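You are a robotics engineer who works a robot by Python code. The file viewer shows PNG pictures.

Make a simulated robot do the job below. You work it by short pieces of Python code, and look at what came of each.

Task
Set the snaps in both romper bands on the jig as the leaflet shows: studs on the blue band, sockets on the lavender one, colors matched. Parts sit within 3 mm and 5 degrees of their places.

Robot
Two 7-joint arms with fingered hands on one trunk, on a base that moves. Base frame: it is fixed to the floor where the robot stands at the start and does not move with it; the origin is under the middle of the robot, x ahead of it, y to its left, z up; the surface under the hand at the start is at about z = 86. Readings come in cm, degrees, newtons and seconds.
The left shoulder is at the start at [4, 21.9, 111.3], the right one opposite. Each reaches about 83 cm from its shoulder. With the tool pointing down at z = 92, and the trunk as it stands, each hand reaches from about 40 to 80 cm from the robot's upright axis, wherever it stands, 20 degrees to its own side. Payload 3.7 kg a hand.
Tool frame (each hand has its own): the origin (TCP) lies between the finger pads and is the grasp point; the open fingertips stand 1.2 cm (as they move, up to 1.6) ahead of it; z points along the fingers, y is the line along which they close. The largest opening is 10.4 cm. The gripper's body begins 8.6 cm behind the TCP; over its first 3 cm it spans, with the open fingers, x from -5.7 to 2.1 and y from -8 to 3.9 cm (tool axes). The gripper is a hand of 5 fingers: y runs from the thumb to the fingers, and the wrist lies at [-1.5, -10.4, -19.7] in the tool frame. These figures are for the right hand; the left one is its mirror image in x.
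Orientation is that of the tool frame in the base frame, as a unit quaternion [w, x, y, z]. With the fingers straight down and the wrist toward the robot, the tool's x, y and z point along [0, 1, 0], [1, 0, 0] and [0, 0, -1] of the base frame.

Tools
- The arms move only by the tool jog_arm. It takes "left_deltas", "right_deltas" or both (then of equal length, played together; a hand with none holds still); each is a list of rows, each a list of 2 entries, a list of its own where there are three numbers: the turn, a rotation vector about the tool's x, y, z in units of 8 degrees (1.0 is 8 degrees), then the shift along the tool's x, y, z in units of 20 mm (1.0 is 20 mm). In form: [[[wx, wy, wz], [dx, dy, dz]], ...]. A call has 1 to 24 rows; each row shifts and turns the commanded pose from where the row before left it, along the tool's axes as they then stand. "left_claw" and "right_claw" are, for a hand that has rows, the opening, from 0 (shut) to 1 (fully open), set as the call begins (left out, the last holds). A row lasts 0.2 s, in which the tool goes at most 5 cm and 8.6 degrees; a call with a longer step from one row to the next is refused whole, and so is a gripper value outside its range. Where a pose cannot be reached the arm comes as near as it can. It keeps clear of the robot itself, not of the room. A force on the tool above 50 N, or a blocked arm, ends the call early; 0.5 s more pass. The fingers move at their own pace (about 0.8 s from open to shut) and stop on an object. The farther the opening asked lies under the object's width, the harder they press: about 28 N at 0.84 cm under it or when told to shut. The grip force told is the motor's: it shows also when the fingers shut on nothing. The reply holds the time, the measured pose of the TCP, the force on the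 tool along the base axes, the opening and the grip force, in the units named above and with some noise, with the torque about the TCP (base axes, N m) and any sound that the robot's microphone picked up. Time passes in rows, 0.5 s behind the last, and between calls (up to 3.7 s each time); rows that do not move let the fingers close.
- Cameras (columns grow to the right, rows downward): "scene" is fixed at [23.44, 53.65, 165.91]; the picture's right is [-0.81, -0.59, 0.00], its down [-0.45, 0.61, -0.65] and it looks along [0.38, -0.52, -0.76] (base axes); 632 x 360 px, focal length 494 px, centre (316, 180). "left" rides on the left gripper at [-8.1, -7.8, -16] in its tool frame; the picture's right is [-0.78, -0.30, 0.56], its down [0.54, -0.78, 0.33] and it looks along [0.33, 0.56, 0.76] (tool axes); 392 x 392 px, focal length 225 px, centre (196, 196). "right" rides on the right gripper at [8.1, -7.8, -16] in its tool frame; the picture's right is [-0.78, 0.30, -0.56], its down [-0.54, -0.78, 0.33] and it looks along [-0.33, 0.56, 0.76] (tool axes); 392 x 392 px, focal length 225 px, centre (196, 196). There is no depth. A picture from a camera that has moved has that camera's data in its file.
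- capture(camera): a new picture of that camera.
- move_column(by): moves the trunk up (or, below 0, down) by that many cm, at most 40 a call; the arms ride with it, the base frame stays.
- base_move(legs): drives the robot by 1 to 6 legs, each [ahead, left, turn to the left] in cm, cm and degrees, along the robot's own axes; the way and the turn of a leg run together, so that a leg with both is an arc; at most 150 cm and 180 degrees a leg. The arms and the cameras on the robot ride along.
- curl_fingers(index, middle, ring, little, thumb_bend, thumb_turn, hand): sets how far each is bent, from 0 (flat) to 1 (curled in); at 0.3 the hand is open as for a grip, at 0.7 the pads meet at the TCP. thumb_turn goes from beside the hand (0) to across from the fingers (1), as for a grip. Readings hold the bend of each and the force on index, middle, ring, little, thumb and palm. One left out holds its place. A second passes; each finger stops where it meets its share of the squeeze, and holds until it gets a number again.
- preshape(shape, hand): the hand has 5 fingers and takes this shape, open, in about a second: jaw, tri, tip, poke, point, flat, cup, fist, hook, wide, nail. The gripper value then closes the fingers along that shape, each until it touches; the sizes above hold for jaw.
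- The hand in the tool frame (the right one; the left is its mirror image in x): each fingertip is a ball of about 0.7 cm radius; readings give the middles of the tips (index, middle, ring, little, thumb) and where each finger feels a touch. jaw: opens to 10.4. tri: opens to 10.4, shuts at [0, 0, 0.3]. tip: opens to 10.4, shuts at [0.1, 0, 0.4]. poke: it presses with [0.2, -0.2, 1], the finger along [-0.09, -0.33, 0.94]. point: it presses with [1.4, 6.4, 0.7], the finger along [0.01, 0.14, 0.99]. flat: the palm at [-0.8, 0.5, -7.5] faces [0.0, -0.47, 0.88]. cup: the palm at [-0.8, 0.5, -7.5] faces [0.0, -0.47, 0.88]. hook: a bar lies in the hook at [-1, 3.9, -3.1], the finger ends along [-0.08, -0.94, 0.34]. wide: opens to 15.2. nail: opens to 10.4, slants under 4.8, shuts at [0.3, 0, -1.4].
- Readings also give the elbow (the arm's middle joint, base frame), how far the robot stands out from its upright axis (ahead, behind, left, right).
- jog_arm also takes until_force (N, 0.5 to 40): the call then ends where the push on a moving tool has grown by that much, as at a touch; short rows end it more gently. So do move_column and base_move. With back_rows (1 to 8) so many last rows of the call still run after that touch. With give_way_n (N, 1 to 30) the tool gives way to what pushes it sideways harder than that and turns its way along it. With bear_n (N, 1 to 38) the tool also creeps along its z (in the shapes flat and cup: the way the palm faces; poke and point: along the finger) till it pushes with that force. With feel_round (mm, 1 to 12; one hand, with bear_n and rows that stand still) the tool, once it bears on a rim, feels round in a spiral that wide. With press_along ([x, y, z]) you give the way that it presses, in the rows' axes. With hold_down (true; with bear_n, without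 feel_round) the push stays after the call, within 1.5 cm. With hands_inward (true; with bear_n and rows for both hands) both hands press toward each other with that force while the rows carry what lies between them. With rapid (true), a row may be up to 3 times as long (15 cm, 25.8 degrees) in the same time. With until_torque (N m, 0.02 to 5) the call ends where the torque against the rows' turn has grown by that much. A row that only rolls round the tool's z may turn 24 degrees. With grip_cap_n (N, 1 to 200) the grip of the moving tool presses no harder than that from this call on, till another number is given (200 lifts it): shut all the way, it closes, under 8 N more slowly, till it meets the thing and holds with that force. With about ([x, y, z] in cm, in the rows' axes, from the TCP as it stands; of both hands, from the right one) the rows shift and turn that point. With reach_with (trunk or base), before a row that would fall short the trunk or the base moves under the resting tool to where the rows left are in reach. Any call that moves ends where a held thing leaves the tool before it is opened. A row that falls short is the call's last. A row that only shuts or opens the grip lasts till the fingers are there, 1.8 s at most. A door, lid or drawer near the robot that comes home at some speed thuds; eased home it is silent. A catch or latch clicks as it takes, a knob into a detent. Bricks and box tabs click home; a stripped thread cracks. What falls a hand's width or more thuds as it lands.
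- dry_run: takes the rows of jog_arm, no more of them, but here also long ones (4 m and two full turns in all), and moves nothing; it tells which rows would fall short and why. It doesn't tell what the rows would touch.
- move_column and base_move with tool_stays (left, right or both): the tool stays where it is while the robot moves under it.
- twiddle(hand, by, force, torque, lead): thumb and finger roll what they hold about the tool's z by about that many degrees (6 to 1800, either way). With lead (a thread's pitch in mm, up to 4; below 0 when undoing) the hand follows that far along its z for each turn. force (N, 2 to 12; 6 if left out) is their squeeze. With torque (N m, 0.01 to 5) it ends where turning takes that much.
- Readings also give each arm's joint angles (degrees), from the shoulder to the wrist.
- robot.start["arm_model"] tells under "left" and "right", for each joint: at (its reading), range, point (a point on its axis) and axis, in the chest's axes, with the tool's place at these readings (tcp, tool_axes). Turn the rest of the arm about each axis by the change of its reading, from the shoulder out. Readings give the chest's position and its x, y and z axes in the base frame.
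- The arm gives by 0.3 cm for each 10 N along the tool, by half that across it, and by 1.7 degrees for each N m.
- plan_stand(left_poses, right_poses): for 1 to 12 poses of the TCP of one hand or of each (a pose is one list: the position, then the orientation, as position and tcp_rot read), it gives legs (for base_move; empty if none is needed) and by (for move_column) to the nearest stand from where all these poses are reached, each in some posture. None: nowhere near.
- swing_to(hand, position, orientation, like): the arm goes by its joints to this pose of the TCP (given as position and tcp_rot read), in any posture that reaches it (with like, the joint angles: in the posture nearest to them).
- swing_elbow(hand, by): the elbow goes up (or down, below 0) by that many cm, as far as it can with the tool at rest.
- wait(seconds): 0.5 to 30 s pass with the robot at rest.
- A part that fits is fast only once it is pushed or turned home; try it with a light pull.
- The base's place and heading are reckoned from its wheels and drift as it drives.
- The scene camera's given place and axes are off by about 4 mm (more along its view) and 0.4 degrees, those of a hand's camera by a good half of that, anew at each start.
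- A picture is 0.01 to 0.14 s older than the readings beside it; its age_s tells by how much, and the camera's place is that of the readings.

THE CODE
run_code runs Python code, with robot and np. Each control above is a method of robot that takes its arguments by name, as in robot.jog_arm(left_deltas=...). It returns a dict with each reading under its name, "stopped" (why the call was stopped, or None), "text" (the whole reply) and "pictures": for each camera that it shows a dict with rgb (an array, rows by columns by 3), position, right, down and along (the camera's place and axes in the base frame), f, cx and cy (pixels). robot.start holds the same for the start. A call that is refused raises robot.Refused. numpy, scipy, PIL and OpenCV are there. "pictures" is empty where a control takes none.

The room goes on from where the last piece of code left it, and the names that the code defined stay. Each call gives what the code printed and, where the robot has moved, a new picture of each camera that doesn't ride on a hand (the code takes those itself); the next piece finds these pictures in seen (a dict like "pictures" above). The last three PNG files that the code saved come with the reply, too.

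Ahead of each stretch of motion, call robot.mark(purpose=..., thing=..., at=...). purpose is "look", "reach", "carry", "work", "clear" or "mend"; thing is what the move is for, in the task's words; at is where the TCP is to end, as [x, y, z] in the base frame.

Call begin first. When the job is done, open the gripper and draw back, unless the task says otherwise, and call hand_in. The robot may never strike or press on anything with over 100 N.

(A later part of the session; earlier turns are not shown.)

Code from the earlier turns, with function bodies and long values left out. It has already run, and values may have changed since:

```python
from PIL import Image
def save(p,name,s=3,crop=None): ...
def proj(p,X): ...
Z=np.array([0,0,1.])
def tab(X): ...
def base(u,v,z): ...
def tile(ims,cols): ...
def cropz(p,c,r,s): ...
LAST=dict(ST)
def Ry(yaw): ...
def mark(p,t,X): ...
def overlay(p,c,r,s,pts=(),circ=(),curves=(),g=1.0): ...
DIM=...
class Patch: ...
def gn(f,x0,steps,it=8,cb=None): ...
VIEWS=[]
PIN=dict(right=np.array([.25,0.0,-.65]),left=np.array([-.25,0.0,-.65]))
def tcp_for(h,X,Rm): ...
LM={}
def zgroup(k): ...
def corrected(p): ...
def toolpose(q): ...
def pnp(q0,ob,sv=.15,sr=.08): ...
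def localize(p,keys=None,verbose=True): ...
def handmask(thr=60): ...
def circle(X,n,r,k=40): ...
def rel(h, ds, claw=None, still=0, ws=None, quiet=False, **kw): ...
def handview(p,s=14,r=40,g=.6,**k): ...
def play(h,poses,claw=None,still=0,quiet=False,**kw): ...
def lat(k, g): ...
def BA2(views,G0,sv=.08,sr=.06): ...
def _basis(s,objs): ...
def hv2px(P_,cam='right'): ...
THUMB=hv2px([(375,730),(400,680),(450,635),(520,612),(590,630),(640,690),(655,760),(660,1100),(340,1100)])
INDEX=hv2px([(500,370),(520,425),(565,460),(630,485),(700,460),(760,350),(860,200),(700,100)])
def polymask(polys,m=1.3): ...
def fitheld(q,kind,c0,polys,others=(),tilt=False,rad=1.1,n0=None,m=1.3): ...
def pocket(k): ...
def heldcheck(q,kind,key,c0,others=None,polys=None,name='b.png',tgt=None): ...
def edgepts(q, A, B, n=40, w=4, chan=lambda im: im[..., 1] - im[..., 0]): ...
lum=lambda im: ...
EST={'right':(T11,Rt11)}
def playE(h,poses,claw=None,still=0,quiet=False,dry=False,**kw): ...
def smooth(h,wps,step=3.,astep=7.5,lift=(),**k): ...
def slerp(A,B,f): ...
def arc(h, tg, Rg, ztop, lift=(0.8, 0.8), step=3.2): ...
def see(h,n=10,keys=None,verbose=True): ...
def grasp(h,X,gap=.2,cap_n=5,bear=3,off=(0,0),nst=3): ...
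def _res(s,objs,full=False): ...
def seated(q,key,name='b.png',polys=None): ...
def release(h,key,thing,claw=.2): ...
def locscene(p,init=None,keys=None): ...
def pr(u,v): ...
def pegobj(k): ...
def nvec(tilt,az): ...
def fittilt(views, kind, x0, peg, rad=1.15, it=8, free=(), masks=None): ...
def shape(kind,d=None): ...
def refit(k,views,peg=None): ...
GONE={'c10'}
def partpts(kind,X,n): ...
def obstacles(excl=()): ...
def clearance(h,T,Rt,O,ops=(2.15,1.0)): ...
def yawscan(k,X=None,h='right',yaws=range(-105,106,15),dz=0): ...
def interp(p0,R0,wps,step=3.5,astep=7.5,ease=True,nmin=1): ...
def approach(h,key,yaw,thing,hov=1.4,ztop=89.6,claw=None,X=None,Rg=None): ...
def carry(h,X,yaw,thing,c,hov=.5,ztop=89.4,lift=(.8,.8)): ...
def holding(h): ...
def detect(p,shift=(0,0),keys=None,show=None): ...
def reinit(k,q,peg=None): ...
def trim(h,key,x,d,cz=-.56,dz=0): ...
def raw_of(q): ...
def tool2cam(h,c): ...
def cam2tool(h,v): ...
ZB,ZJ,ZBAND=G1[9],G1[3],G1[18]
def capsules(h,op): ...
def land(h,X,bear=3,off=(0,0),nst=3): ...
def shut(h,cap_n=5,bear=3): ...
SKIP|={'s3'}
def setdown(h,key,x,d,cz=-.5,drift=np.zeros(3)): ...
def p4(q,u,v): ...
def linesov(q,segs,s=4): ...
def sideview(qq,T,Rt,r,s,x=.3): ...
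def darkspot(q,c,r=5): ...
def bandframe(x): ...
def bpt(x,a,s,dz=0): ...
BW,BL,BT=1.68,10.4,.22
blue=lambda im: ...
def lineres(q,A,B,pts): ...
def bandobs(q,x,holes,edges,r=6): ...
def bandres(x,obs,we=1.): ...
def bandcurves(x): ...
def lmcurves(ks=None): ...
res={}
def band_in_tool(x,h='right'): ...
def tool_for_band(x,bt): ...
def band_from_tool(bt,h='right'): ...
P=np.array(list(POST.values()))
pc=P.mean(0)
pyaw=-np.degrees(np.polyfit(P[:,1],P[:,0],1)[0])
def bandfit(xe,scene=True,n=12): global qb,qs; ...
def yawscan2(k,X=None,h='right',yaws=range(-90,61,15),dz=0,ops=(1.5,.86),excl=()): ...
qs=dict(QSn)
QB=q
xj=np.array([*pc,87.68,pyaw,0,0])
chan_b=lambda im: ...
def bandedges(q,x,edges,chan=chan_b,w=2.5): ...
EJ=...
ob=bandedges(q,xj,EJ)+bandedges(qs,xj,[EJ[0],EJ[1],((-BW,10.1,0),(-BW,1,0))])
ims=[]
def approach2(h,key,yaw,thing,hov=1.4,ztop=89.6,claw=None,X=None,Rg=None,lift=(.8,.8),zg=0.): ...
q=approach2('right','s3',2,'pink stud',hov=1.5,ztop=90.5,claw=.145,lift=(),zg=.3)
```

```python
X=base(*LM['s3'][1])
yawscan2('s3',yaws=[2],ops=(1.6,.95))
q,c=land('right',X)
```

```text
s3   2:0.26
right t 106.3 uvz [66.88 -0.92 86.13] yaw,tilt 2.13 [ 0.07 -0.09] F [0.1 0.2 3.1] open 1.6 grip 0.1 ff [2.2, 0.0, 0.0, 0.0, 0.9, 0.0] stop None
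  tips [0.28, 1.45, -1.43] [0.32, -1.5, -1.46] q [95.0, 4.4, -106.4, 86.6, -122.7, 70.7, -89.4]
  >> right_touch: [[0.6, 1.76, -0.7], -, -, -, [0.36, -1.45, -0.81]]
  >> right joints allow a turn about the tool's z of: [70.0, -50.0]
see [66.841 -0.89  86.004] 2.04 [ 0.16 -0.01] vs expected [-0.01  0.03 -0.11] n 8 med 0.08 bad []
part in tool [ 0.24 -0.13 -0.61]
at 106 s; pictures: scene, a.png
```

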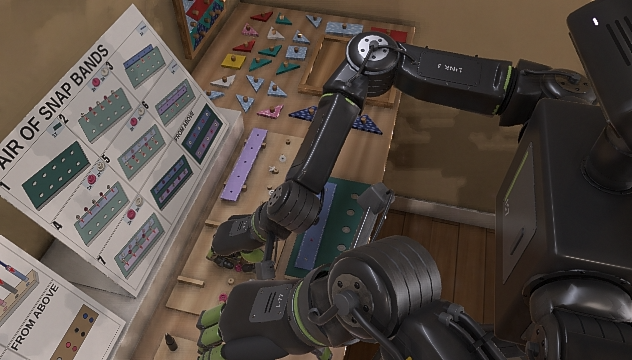

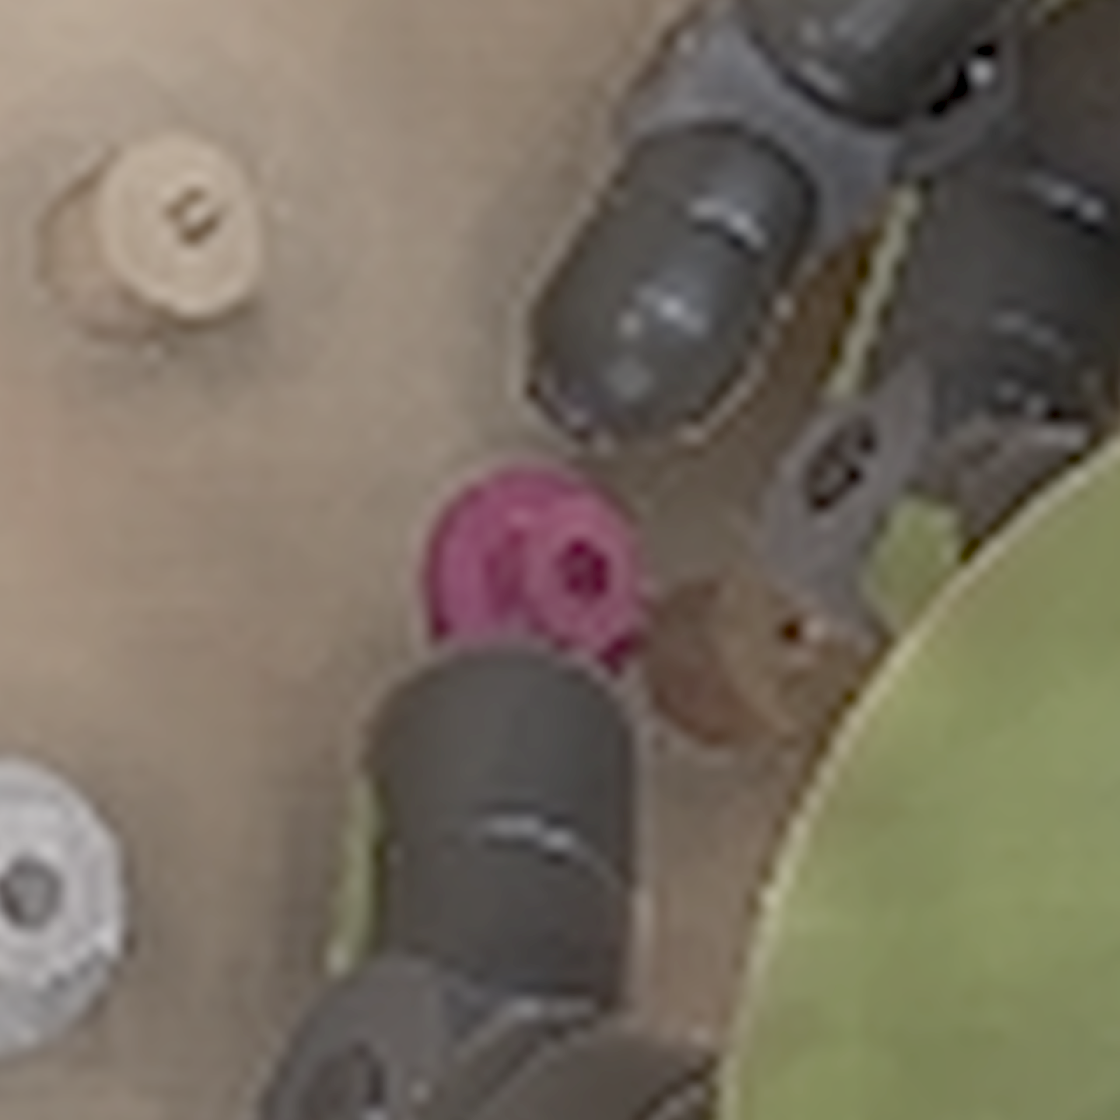

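```python
q=shut('right');print(holding('right'))
Image.fromarray(handview(q,s=20,r=25)).save('a.png')
x,e,v=fitheld(q,'stud',(.27,-.14,-.6),[THUMB,INDEX]);print(x,e)
Image.fromarray(v).save('b.png')
```

```text
right t 107.7 uvz [66.91 -0.95 86.08] yaw,tilt 2.13 [ 0.07 -0.09] F [ 0.8 -1.5  3.1] open 1.03 grip 5.3 ff [5.1, 0.0, 0.0, 0.0, 3.3, 0.0] stop None
  tips [0.35, 1.09, -1.43] [0.27, -1.32, -1.46] q [95.0, 4.4, -106.4, 86.6, -122.7, 70.7, -89.4]
  >> right_touch: [[0.53, 0.94, -0.79], -, -, -, [0.07, -0.82, -0.93]]
  >> right joints allow a turn about the tool's z of: [70.0, -50.0]
see [66.886 -0.958 85.999] 1.96 [ 0.11 -0.13] vs expected [ 0.05 -0.07 -0.  ] n 8 med 0.13 bad []
True
[ 0.31497398 -0.06254329] 4.320514948796636
at 108 s; pictures: scene, a.png, b.png
```

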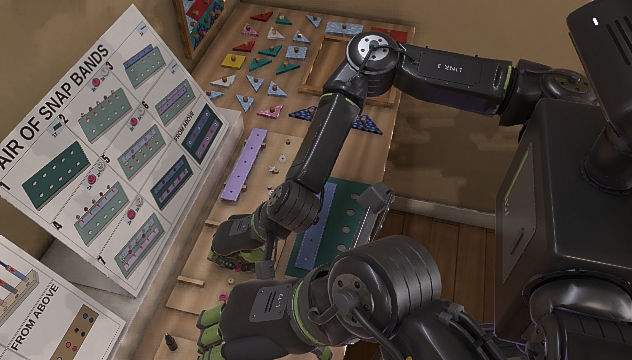

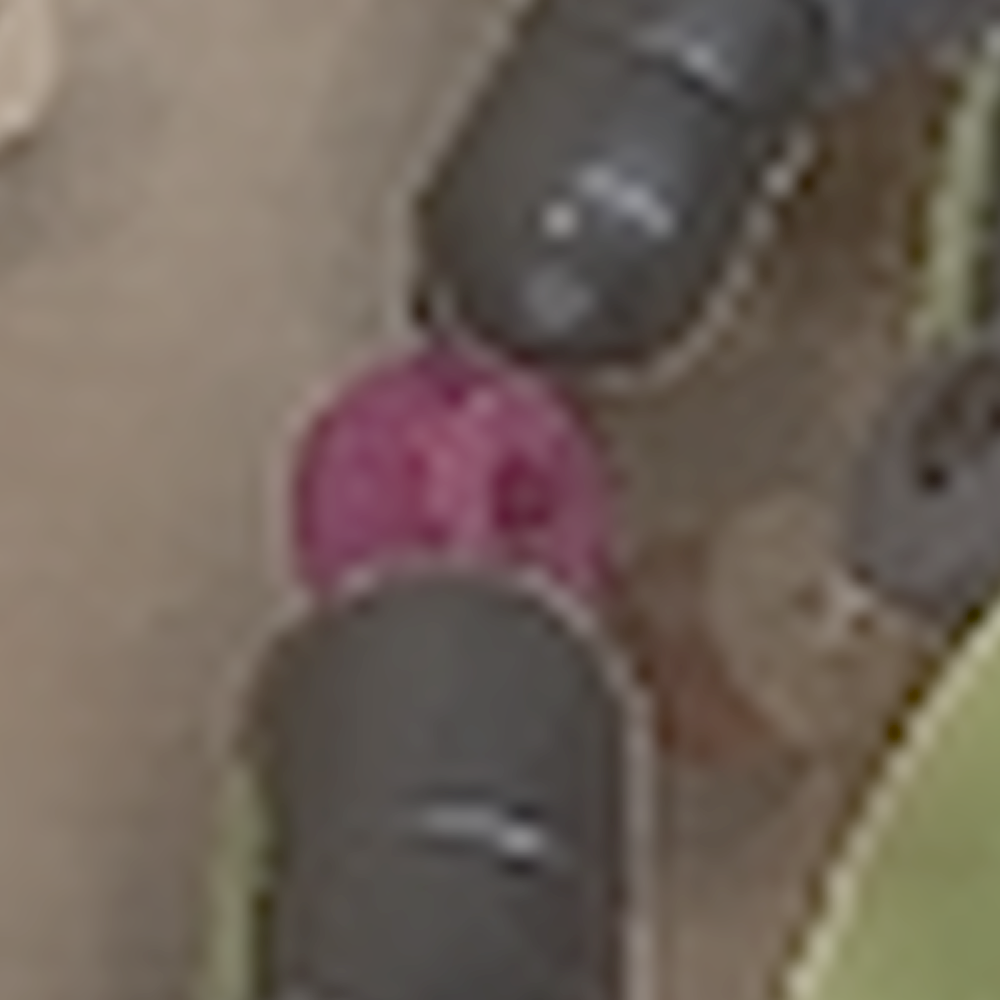

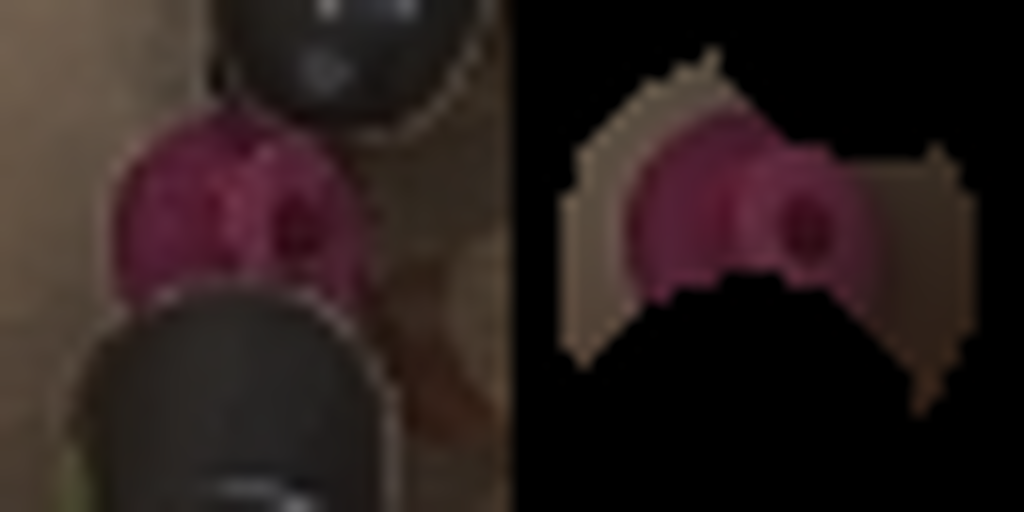

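```python
GONE.add('s3')
ZBT=ZJ+.24;ZTIP=ZJ+.74
def postX(i,z): return base(*P[i],z)
def heldcheck2(q,kind,tg,c0,others=(),polys=None,name='b.png'):
    T,Rt=toolpose(q);polys=polys or [THUMB,INDEX]
    x,e,v=fitheld(q,kind,c0,polys,others);x2,e2,v2=fitheld(q,kind,c0,polys,others,tilt=True)
    C=T+Rt@np.array([*x,c0[2]]);d=Rt.T@(tg-C);print('held',x.round(3),round(e,1),'tilted fit',x2.round(3),round(e2,1),'to target (tool)',d.round(3))
    D=DIM[kind];top=D['h'] if kind=='socket' else D['t']
    cs=[(circle(C+Z*top,Z,D['r']),(0,255,0)),(circle(C+Z*D['h'],Z,D['rb']),(0,255,0))]
    o=overlay(q,proj(q,C),22,20,curves=cs,g=.6)
    Image.fromarray(tile([o,np.vstack([v,v2])[:880,:880]],2)).save(name)
    return x,d
q=carry('right',postX(1,ZTIP),0,'pink stud',(.31,-.08,-.59),hov=.35,ztop=89.3)
x,d=heldcheck2(q,'stud',postX(1,ZTIP),(.31,-.08,-.59))
save(q,'a.png',2.5)
```

```text
right t 109.9 uvz [55.21 -9.37 88.05] yaw,tilt -0.1 [-0.35 -0.1 ] F [ 0.7 -0.2  0. ] open 0.97 grip 4.8 ff [2.9, 0.0, 0.0, 0.0, 2.9, 0.0] stop None
  tips [0.35, 1.09, -1.43] [0.27, -1.32, -1.46] q [100.3, 19.8, -107.1, 122.4, -125.3, 83.1, -71.4]
  >> right_touch: [[0.45, 0.64, -0.78], -, -, -, [0.02, -0.77, -0.76]]
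  >> right joints allow a turn about the tool's z of: [280.0, -70.0]
see [55.25  -9.361 87.946] -0.05 [-0.26  0.  ] vs expected [-0.08 -0.05 -0.01] n 16 med 0.1 bad []
held [ 0.321 -0.078] 4.5 tilted fit [ 0.31  -0.004  0.016 -0.202] 4.4 to target (tool) [0.04  0.072 0.339]
at 110 s; pictures: scene, b.png, a.png
```

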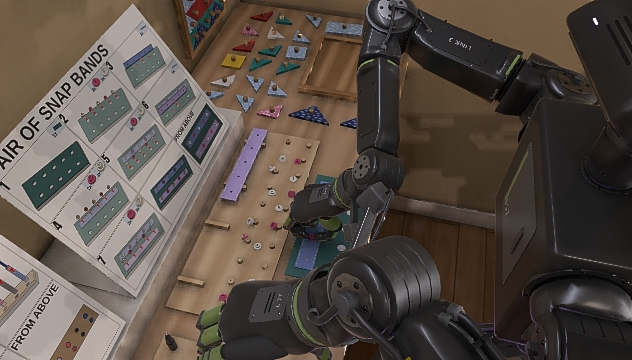

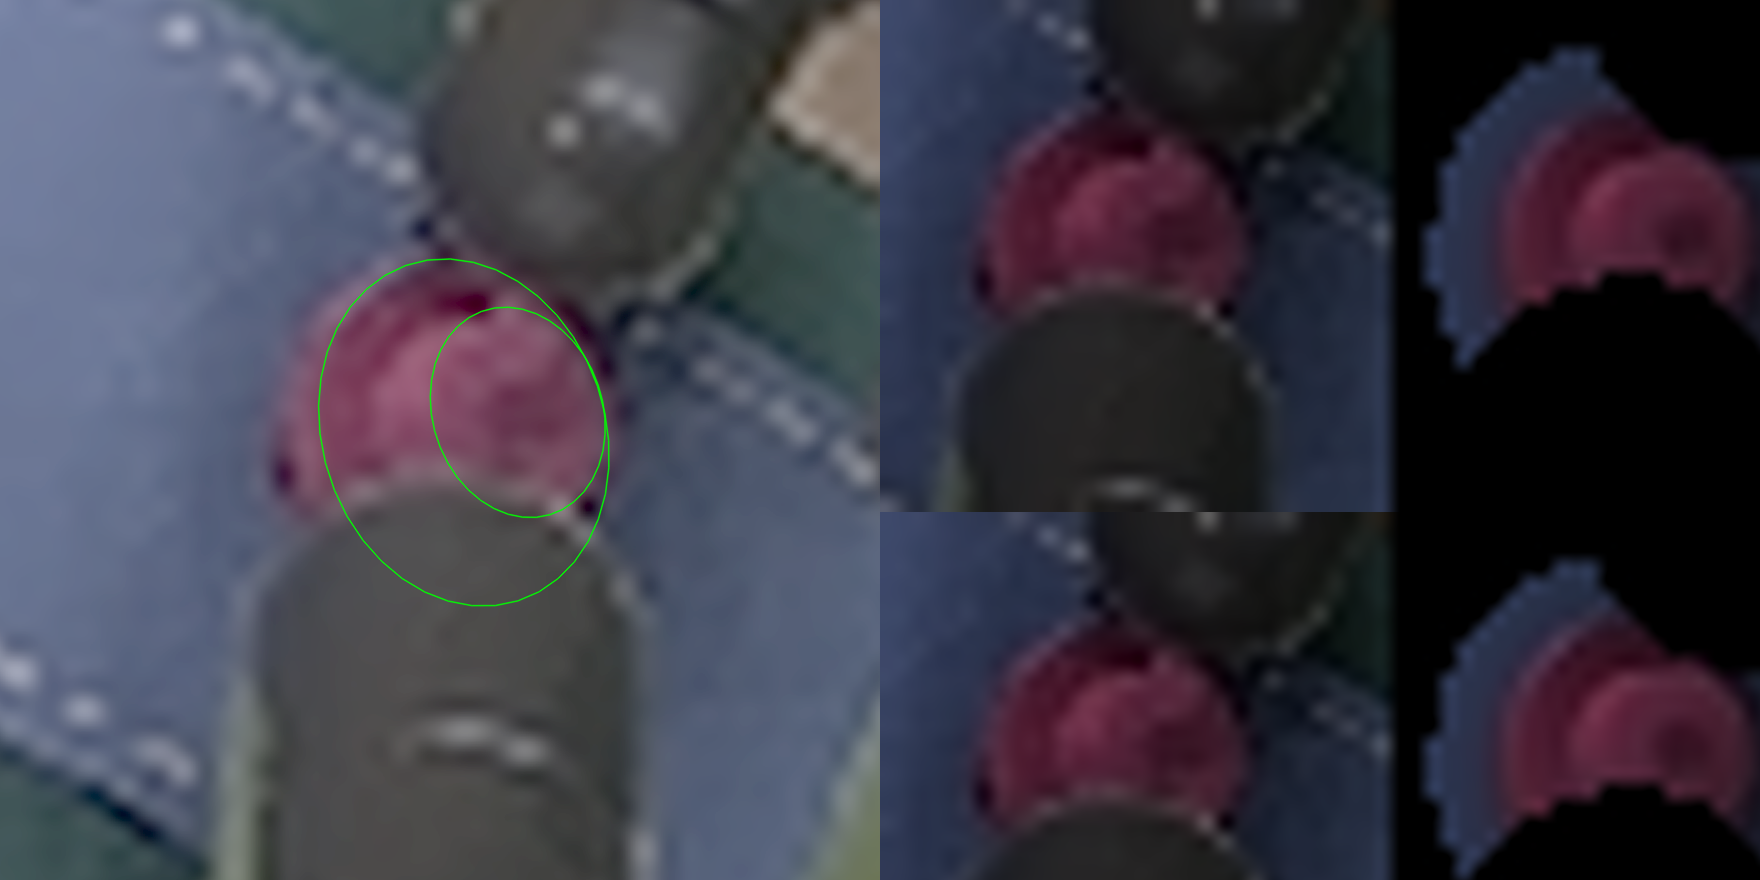

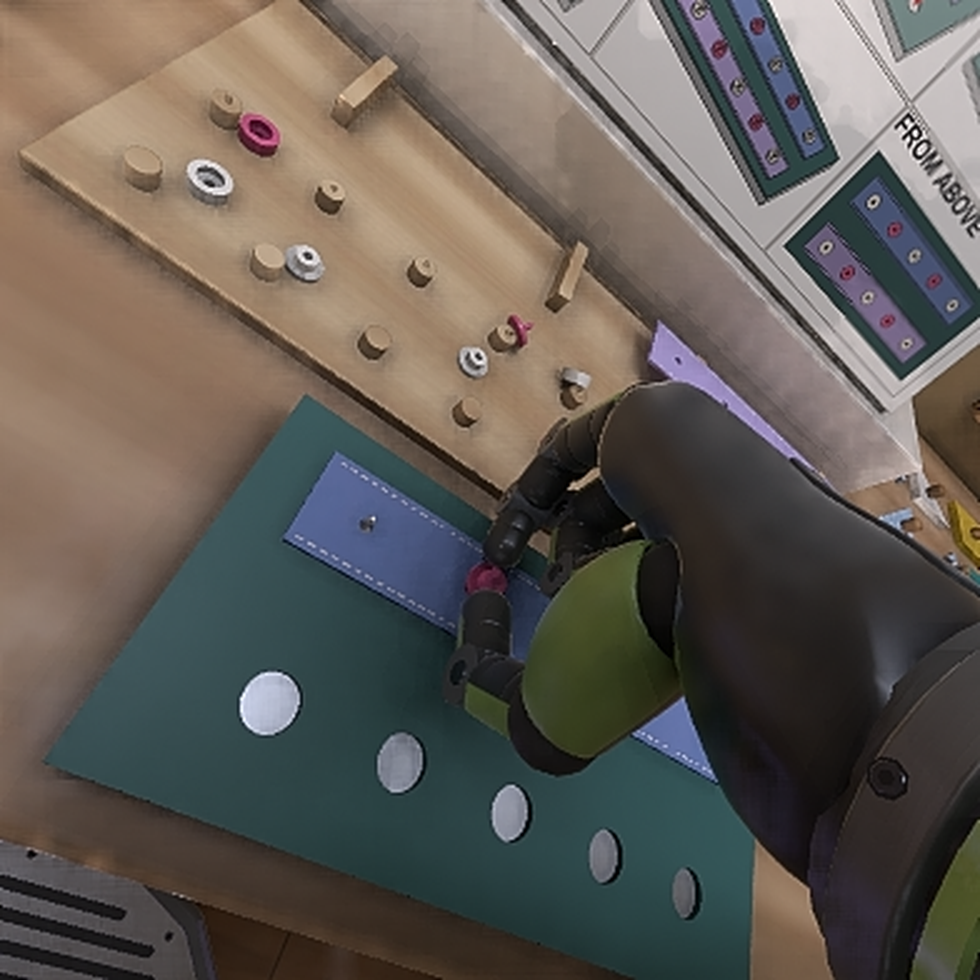

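```python
rel('right',[(d[0]*.8,d[1]*.8,.1),(0,0,.1)],still=4,bear_n=2)
print([l for l in LAST['text'].split('\n') if 'mean force' in l or 'sound' in l])
q=see('right');T,Rt=EST['right'];print('stud bottom over band',T[2]+.59-ZBT)
x,d=heldcheck2(q,'stud',postX(1,ZBT),(*x,-.59))
```

```text
right t 111.5 uvz [55.38 -9.37 87.4 ] yaw,tilt -0.1 [-0.35 -0.1 ] F [ 0.5 -0.4 -0.3] open 0.97 grip 4.9 ff [3.3, 0.0, 0.0, 0.1, 3.3, 0.0] stop None
  tips [0.35, 1.09, -1.43] [0.27, -1.32, -1.46] q [99.5, 19.6, -107.7, 121.9, -126.3, 82.7, -71.3]
  >> right_touch: [[0.41, 0.59, -0.87], -, -, -, [0.15, -0.83, -0.78]]
  >> right joints allow a turn about the tool's z of: [280.0, -60.0]
['left_mean force: [-0.2, -0.18, 0.27]', 'right_mean force: [0.04, 0.05, 0.02]']
see [55.371 -9.314 87.286] 0.02 [-0.26 -0.04] vs expected [ 0.12  0.05 -0.66] n 16 med 0.09 bad []
stud bottom over band 0.17898289962293745
held [ 0.323 -0.068] 4.0 tilted fit [ 0.308 -0.051  0.05  -0.055] 3.9 to target (tool) [-0.009 -0.059  0.179]
at 112 s; pictures: scene, b.png
```

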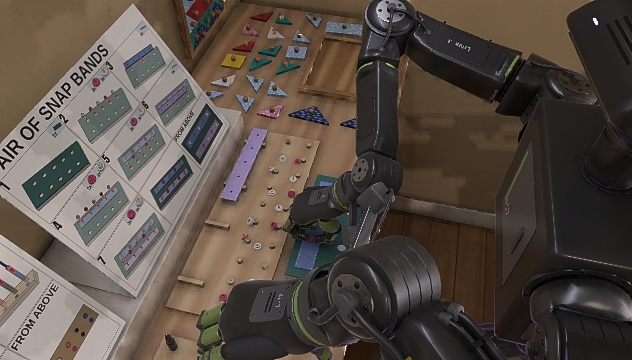

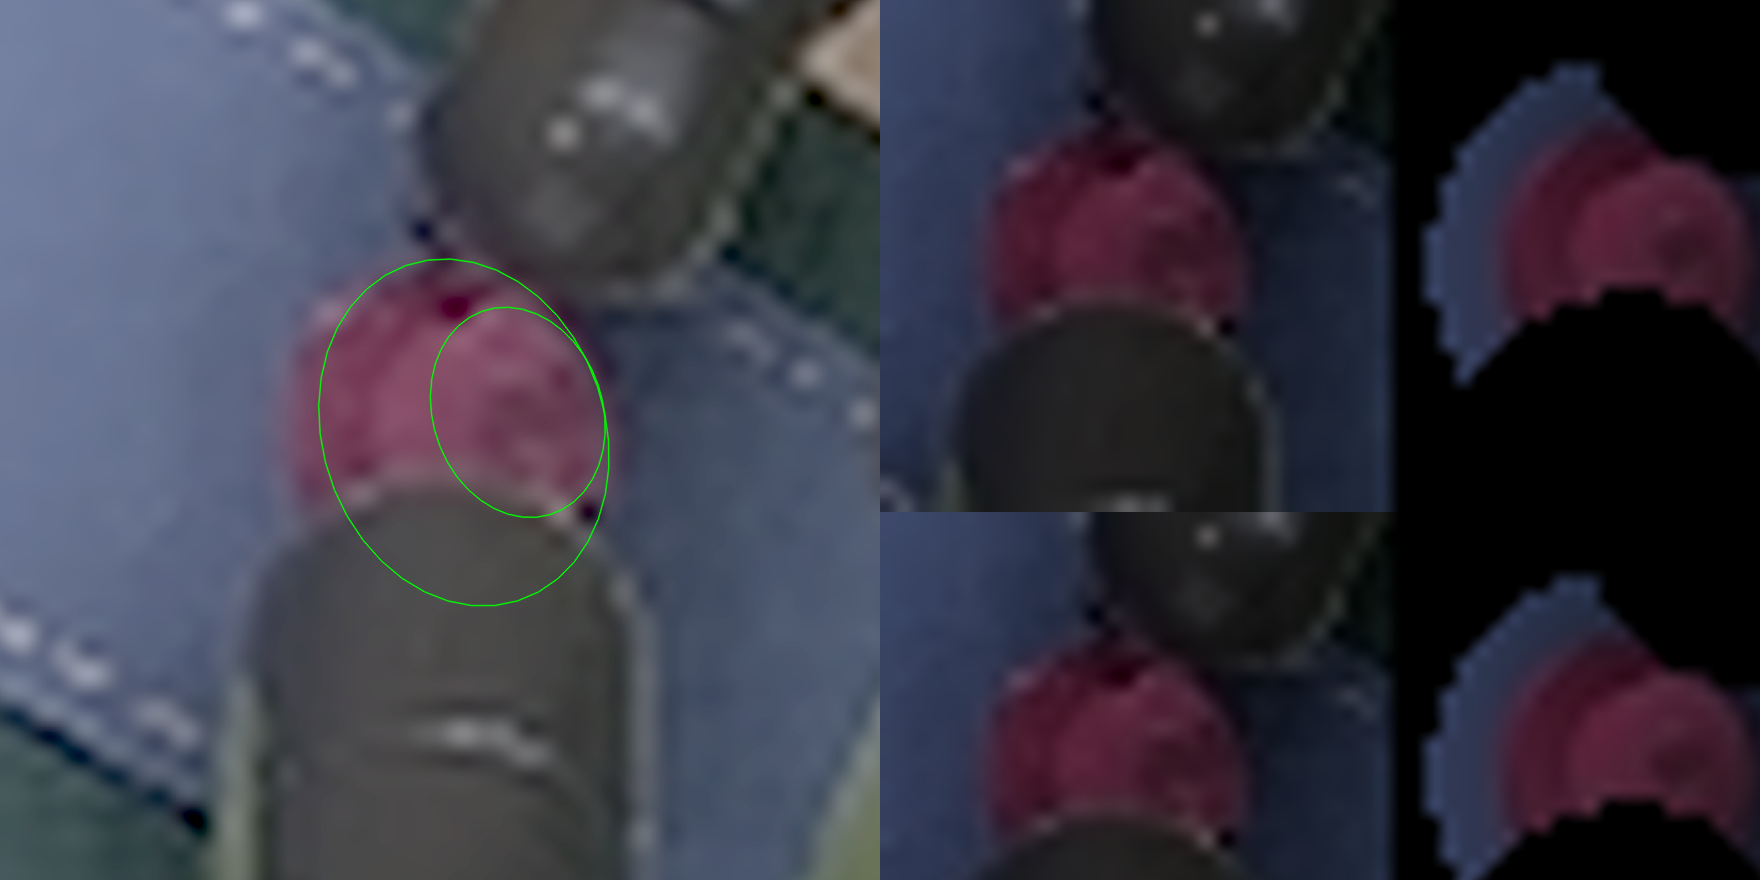

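```python
mark('work','pink stud',EST['right'][0]-Z*.2)
rel('right',[(0,-.03,0)],still=5,bear_n=6)
print([l for l in LAST['text'].split('\n') if 'mean force' in l or 'sound' in l])
q=see('right');T,Rt=EST['right'];print('stud bottom over band',T[2]+.59-ZBT)
x,d=heldcheck2(q,'stud',postX(1,ZBT),(*x,-.59))
```

```text
right t 112.9 uvz [55.41 -9.22 87.3 ] yaw,tilt -0.19 [0. 0.] F [ 0.3 -1.9  7.2] open 0.77 grip 4.8 ff [5.9, 0.0, 0.1, 0.0, 7.9, 0.0] stop None
  tips [0.38, 0.96, -1.39] [0.16, -1.05, -1.61] q [99.3, 19.5, -107.9, 121.8, -126.7, 82.6, -71.1]
  >> right_touch: [[0.17, 0.44, -0.89], -, -, -, [0.1, -0.59, -1.17]]
  >> right joints allow a turn about the tool's z of: [280.0, -60.0]
  >> heard: snap
['left_mean force: [0.14, -0.37, -0.27]', 'right_mean force: [0.51, -1.52, 6.27]']
see [55.398 -9.311 87.153] -0.03 [-0.13  0.11] vs expected [ 0.03  0.   -0.13] n 16 med 0.14 bad ['q0']
stud bottom over band 0.04554864121105595
held [ 0.39  -0.173] 4.8 tilted fit [ 0.375 -0.151  0.053 -0.067] 4.8 to target (tool) [-0.079  0.019  0.047]
at 113 s; pictures: scene, b.png
```

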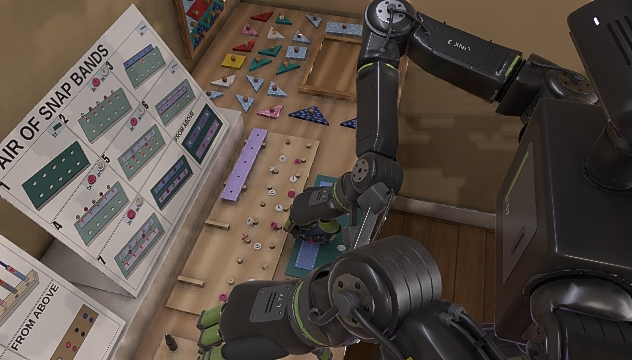

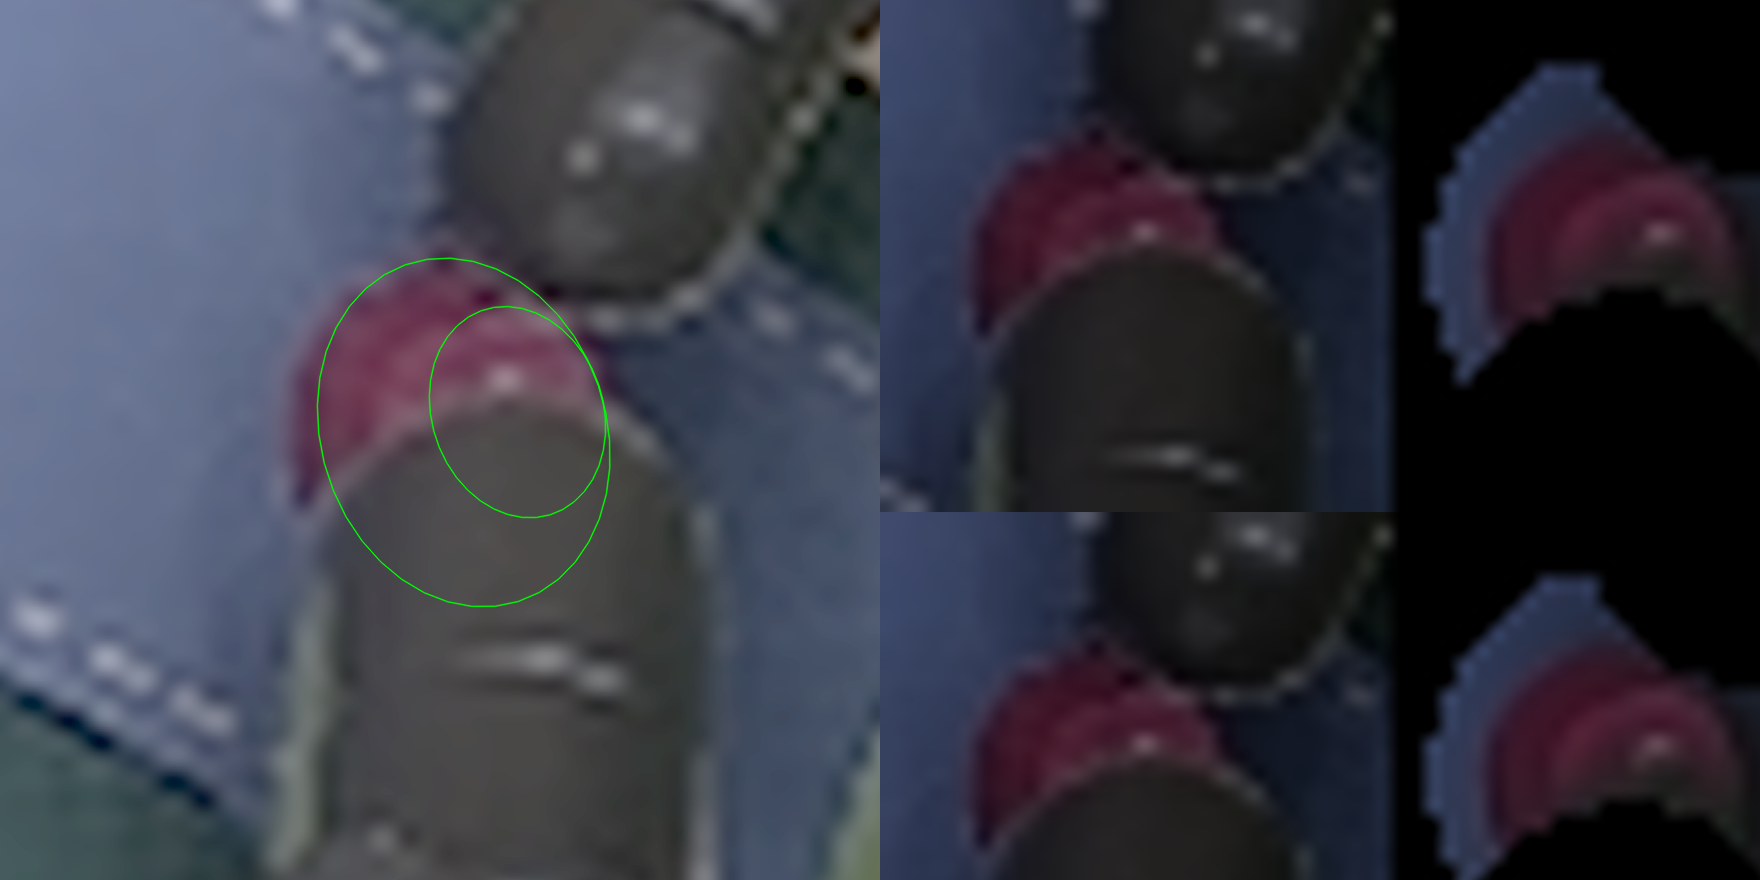

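```python
mark('clear','pink stud',EST['right'][0]+Z*2)
rel('right',[(0,0,-.12),(0,0,-.1)],still=1,claw=.15)
q=see('right')
def onpost(q,kind,Xp,polys=None,name='b.png',zs=(0,)):
    pt=Patch(q,Xp+Z*.3,1.1,polymask(polys) if polys else None)
    ob=lambda x:[(Xp+base(x[0],x[1],0),Z,shape(kind))]
    x,e=gn(lambda x:pt.res(ob(x)),[0,0],[.025]*2,8,lambda x:pt.reweight(ob(x)))
    ob2=lambda x:[(Xp+Z*x[0],Z,shape(kind))]
    z,e2=gn(lambda x:pt.res(ob2(x)),[0],[.025],6)
    print('on post: uv offset',x.round(3),round(e,1),'| or z offset',z.round(3),round(e2,1))
    D=DIM[kind];top=D['h'] if kind=='socket' else D['t']
    o=overlay(q,proj(q,Xp),22,20,curves=[(circle(Xp+Z*top,Z,D['r']),(0,255,0)),(circle(Xp+Z*D['h'],Z,D['rb']),(0,255,0))],g=.6)
    Image.fromarray(tile([o,overlay(q,proj(q,Xp),22,20,g=.6)],2)).save(name)
onpost(q,'stud',postX(1,ZBT),polys=[THUMB+[-1,4],INDEX+[2,-4]])
for k in('s20','s7','s12','s14'): yawscan2(k,ops=(1.6,.95),yaws=range(-90,61,10))
```

```text
right t 114.1 uvz [55.41 -9.26 87.29] yaw,tilt -0.1 [-0.25 -0.03] F [-0.3  0.3  2.4] open 1.5 grip 0.1 ff [0.1, 0.0, 0.1, 0.0, 1.2, 0.1] stop None
  tips [0.27, 1.39, -1.36] [0.21, -1.39, -1.7] q [99.3, 19.5, -107.8, 121.8, -126.4, 82.6, -71.2]
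  >> right_touch: [-, -, -, -, [-0.02, -0.73, -0.91]]
  >> right joints allow a turn about the tool's z of: [280.0, -60.0]
see [55.346 -9.3   87.153] 0.02 [-0.3  -0.02] vs expected [-0.05  0.01  0.  ] n 16 med 0.11 bad []
on post: uv offset [0.004 0.04 ] 6.0 | or z offset [-0.045] 6.2
s20  -90:0.15(p7) -80:-0.11(p7) -70:-0.12(p7) -60:0.10(p7) -50:0.22 -40:0.03(p8) -30:-0.16(p8) -20:-0.35(p8) -10:-0.54(p8) 0:-0.67(p8) 10:-0.65(p8) 20:-0.68(p8) 30:-0.68(p8) 40:-0.66(p8) 50:-0.60(p8) 60:-0.42(p8)
s7   -90:-0.28(q6) -80:-0.50(q6) -70:-0.63(q6) -60:-0.53(q6) -50:-0.53(q6) -40:-0.60(q6) -30:-0.58(q6) -20:-0.35(q6) -10:-0.31(c18) 0:-0.41(c18) 10:-0.62(c18) 20:-0.15(p6) 30:0.08(p6) 40:0.57 50:0.44 60:0.09(q5)
s12  -90:-0.06(k11) -80:-0.19(p1) -70:-0.40(p1) -60:-0.60(p1) -50:-0.65(p1) -40:-0.67(p1) -30:-0.67(p1) -20:-0.66(p1) -10:-0.61(p1) 0:-0.41(p1) 10:-0.21(p1) 20:-0.12(q1) 30:0.21 40:0.39 50:0.21 60:-0.15(p2)
s14  -90:1.06 -80:0.75 -70:0.25 -60:-0.01(p2) -50:0.06(q3) -40:-0.32(c4) -30:-0.59(c4) -20:-0.63(q3) -10:-0.61(c4) 0:-0.44(q3) 10:-0.50(p3) 20:-0.49(p3) 30:-0.33(p3) 40:0.01(p3) 50:0.36 60:0.17(k16)
at 114 s; pictures: scene, b.png
```

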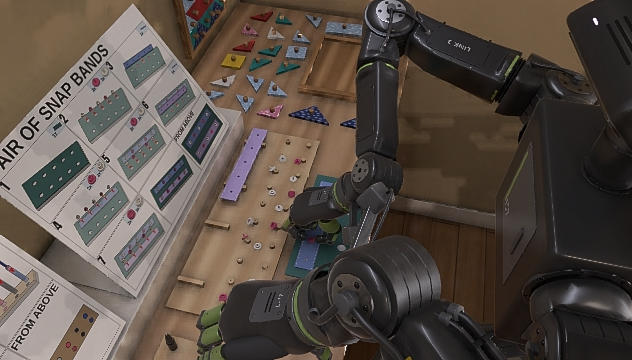

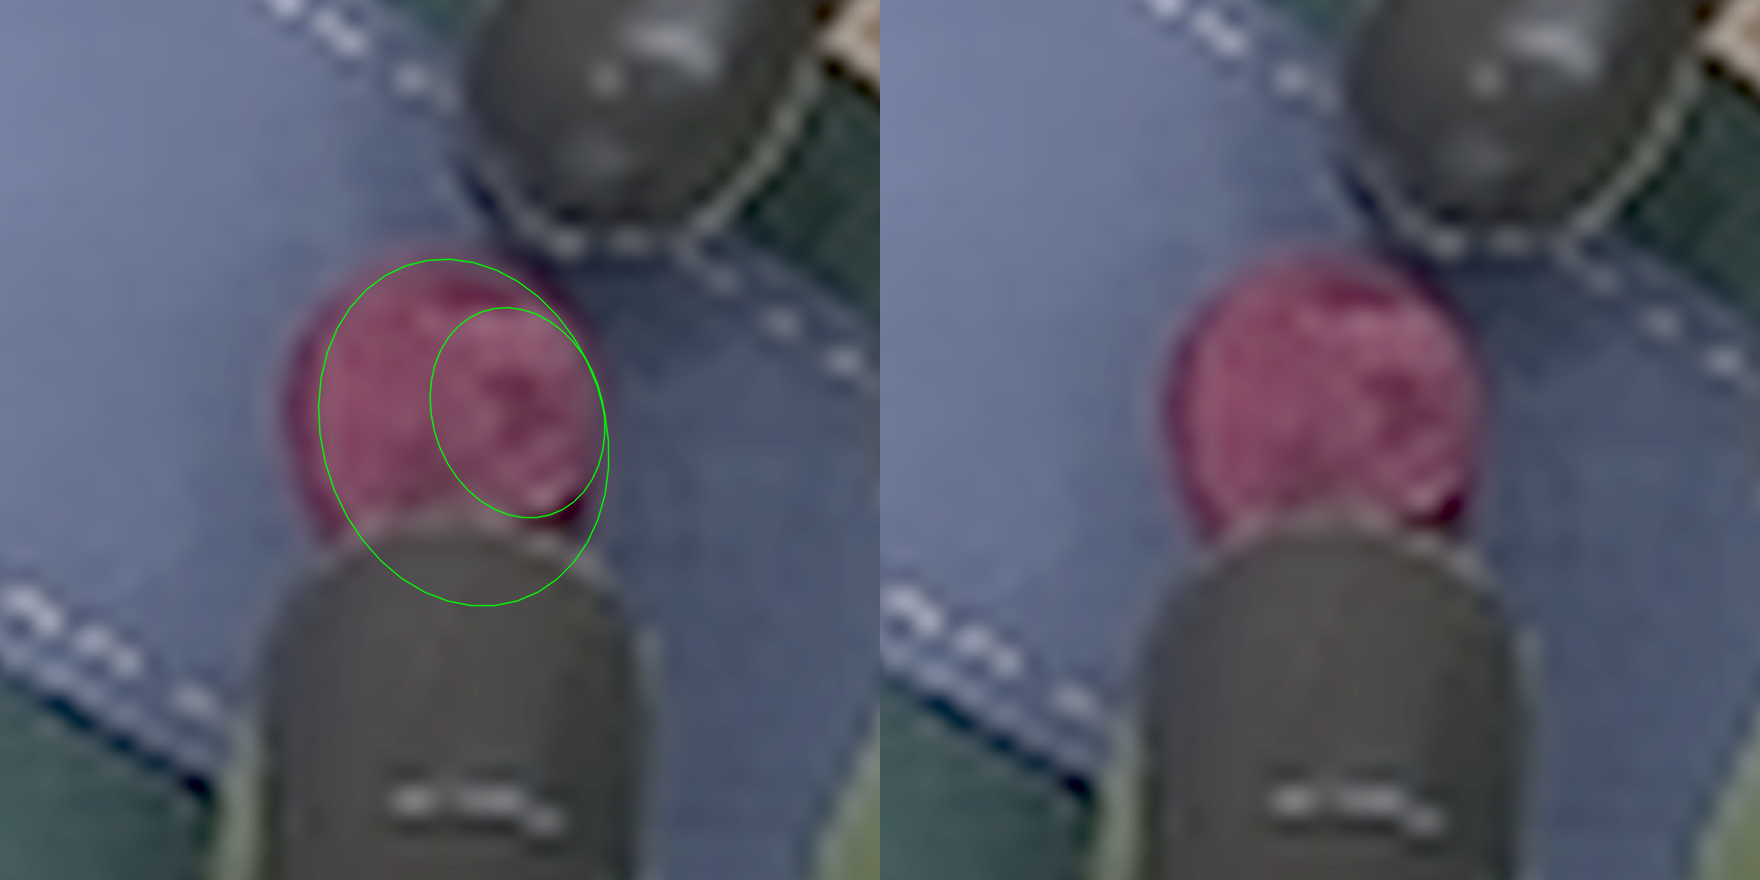

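```python
STUDQ={}
q=approach2('right','s12',39,'white stud',hov=1.4,ztop=89.4,claw=.16)
def refit_now(k,q,peg=None,polys=None):
    kind=LM[k][0];X0=base(*LM[k][1])+Z*.25;pt=Patch(q,X0,1.05,polymask(polys or [THUMB+[-2,4],INDEX+[2,-4]]))
    ob=lambda x:[(base(x[0],x[1],LM[k][1][2]),Z,shape(kind))]+([pegobj(peg)] if peg else [])
    x,e=gn(lambda x:pt.res(ob(x)),LM[k][1][:2],[.03]*2,7,lambda x:pt.reweight(ob(x)));print(k,LM[k][1][:2].round(2),'now',x.round(2),round(e,1));return x
xx=refit_now('s12',q,'p1')
```

```text
right t 116.7 uvz [63.72  1.5  87.54] yaw,tilt 39.12 [-0.02  0.16] F [0.  0.1 1.2] open 1.71 grip 0.0 ff [0.1, 0.0, 0.0, 0.1, 0.1, 0.1] stop None
  tips [0.25, 1.62, -1.36] [0.17, -1.65, -1.48] q [96.4, 10.9, -105.3, 92.3, -114.8, 50.1, -124.8]
  >> right joints allow a turn about the tool's z of: [110.0, -20.0]
see [63.782  1.46  87.421] 39.13 [-0.12  0.05] vs expected [ 0.04 -0.04 -0.09] n 6 med 0.08 bad []
part in tool [ 0.33 -0.15  0.81]
s12 [63.46  1.62] now [63.48  1.64] 6.5
at 117 s; pictures: scene, a.png
```

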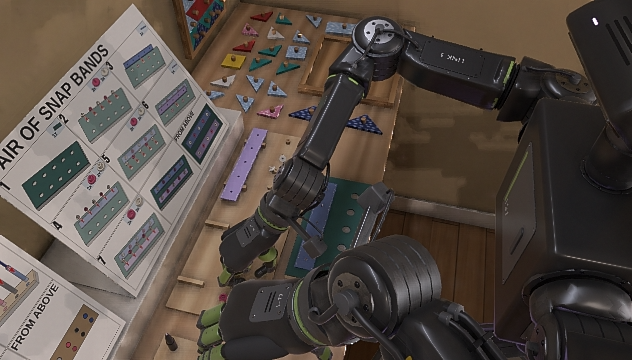

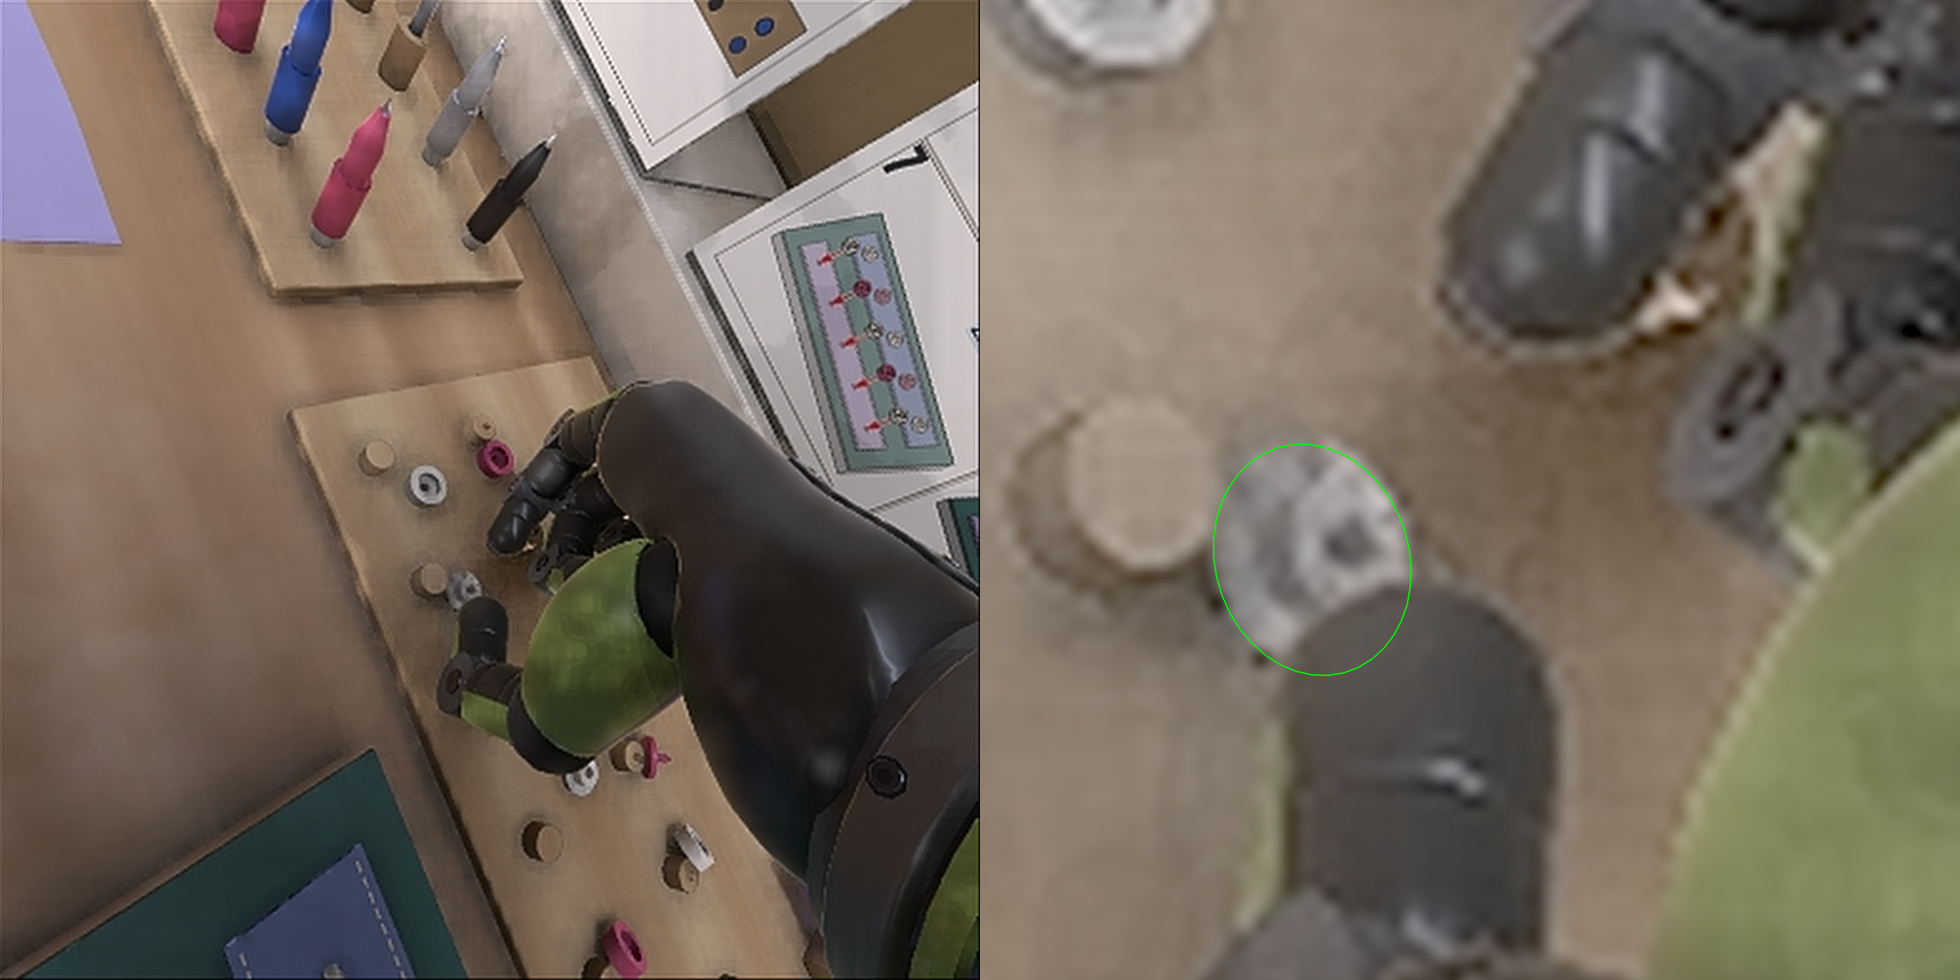

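```python
def pickflat(key,kind,h='right',off=(0,0)):
    X=base(*LM[key][1]);q,c=land(h,X,off=off)
    ff=LAST[h+'_finger forces']
    if ff[0]+ff[4]<1.2 or c[2]>-.42 or np.hypot(c[0]-PIN[h][0],c[1]-PIN[h][1])>.2: print('check landing');return None
    q=shut(h);T,Rt=EST[h];cz=ZB-T[2];cz=-cz
    x,e,v=fitheld(q,kind,(c[0],-.1,cz),[THUMB,INDEX]);print('holding',holding(h),x.round(3),round(cz,3),round(e,1))
    Image.fromarray(tile([handview(q,s=20,r=22),v],2)).save('a.png')
    return np.array([*x,cz+.02])
c=pickflat('s12','stud')
```

```text
right t 118.2 uvz [63.64  1.67 86.12] yaw,tilt 39.01 [-0.02  0.16] F [0.7 0.1 3. ] open 1.71 grip 0.0 ff [2.4, 0.0, 0.0, 0.1, 0.5, 0.0] stop None
  tips [0.25, 1.62, -1.36] [0.17, -1.65, -1.48] q [94.9, 10.5, -106.1, 91.8, -116.9, 49.3, -123.7]
  >> right_touch: [[0.6, 1.61, -0.63], -, -, -, [0.16, -1.62, -0.68]]
  >> right joints allow a turn about the tool's z of: [110.0, -20.0]
see [63.745  1.57  85.992] 39.02 [-0.11  0.2 ] vs expected [ 0.01  0.07 -0.12] n 4 med 0.08 bad []
part in tool [ 0.22 -0.19 -0.62]
right t 119.7 uvz [63.67  1.51 86.17] yaw,tilt 39.0 [0.04 0.25] F [ 0.9 -0.5  3.2] open 0.84 grip 4.9 ff [6.5, 0.0, 0.1, 0.0, 4.1, 0.1] stop None
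  tips [0.32, 1.16, -1.43] [0.26, -1.28, -1.49] q [94.9, 10.6, -106.0, 91.9, -117.0, 49.3, -123.6]
  >> right_touch: [[0.25, 0.96, -0.74], -, -, -, [0.32, -0.76, -0.84]]
  >> right joints allow a turn about the tool's z of: [110.0, -20.0]
see [63.76   1.549 86.06 ] 38.99 [-0.05  0.25] vs expected [ 0.02 -0.02  0.07] n 4 med 0.05 bad []
holding True [ 0.267 -0.128] -0.553 5.8
at 120 s; pictures: scene
```

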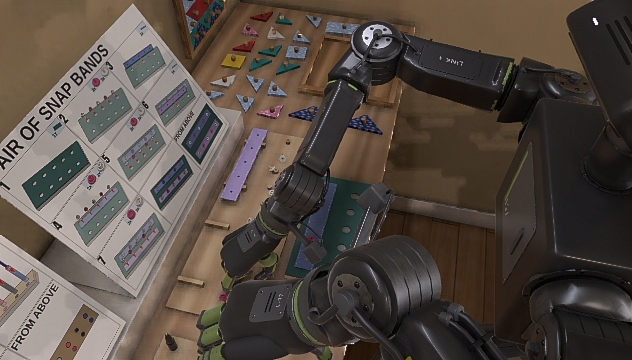

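```python
GONE.add('s12');SKIP.discard('p1')
c=np.array([.28,-.11,-.58])
q=carry('right',postX(0,ZTIP),25,'white stud',c,hov=.3,ztop=89.0)
x,d=heldcheck2(q,'stud',postX(0,ZTIP),c)
save(q,'a.png',2)
```

```text
right t 121.8 uvz [55.33 -4.98 87.8 ] yaw,tilt 25.48 [ 0.01 -0.16] F [ 0.7 -0.3  0. ] open 0.87 grip 4.9 ff [3.9, 0.0, 0.0, 0.1, 3.8, 0.0] stop None
  tips [0.29, 1.11, -1.35] [0.26, -1.28, -1.49] q [98.7, 20.4, -106.3, 119.3, -127.9, 67.1, -94.7]
  >> right_touch: [[0.06, 0.55, -0.77], -, -, -, [0.09, -0.79, -0.84]]
  >> right joints allow a turn about the tool's z of: [320.0, -40.0]
see [55.365 -5.045 87.711] 25.35 [ 0.02 -0.02] vs expected [-0.1  -0.11 -0.21] n 9 med 0.11 bad []
held [ 0.312 -0.195] 5.3 tilted fit [ 0.302 -0.172  0.059 -0.126] 4.9 to target (tool) [0.022 0.226 0.093]
at 122 s; pictures: scene, b.png, a.png
```

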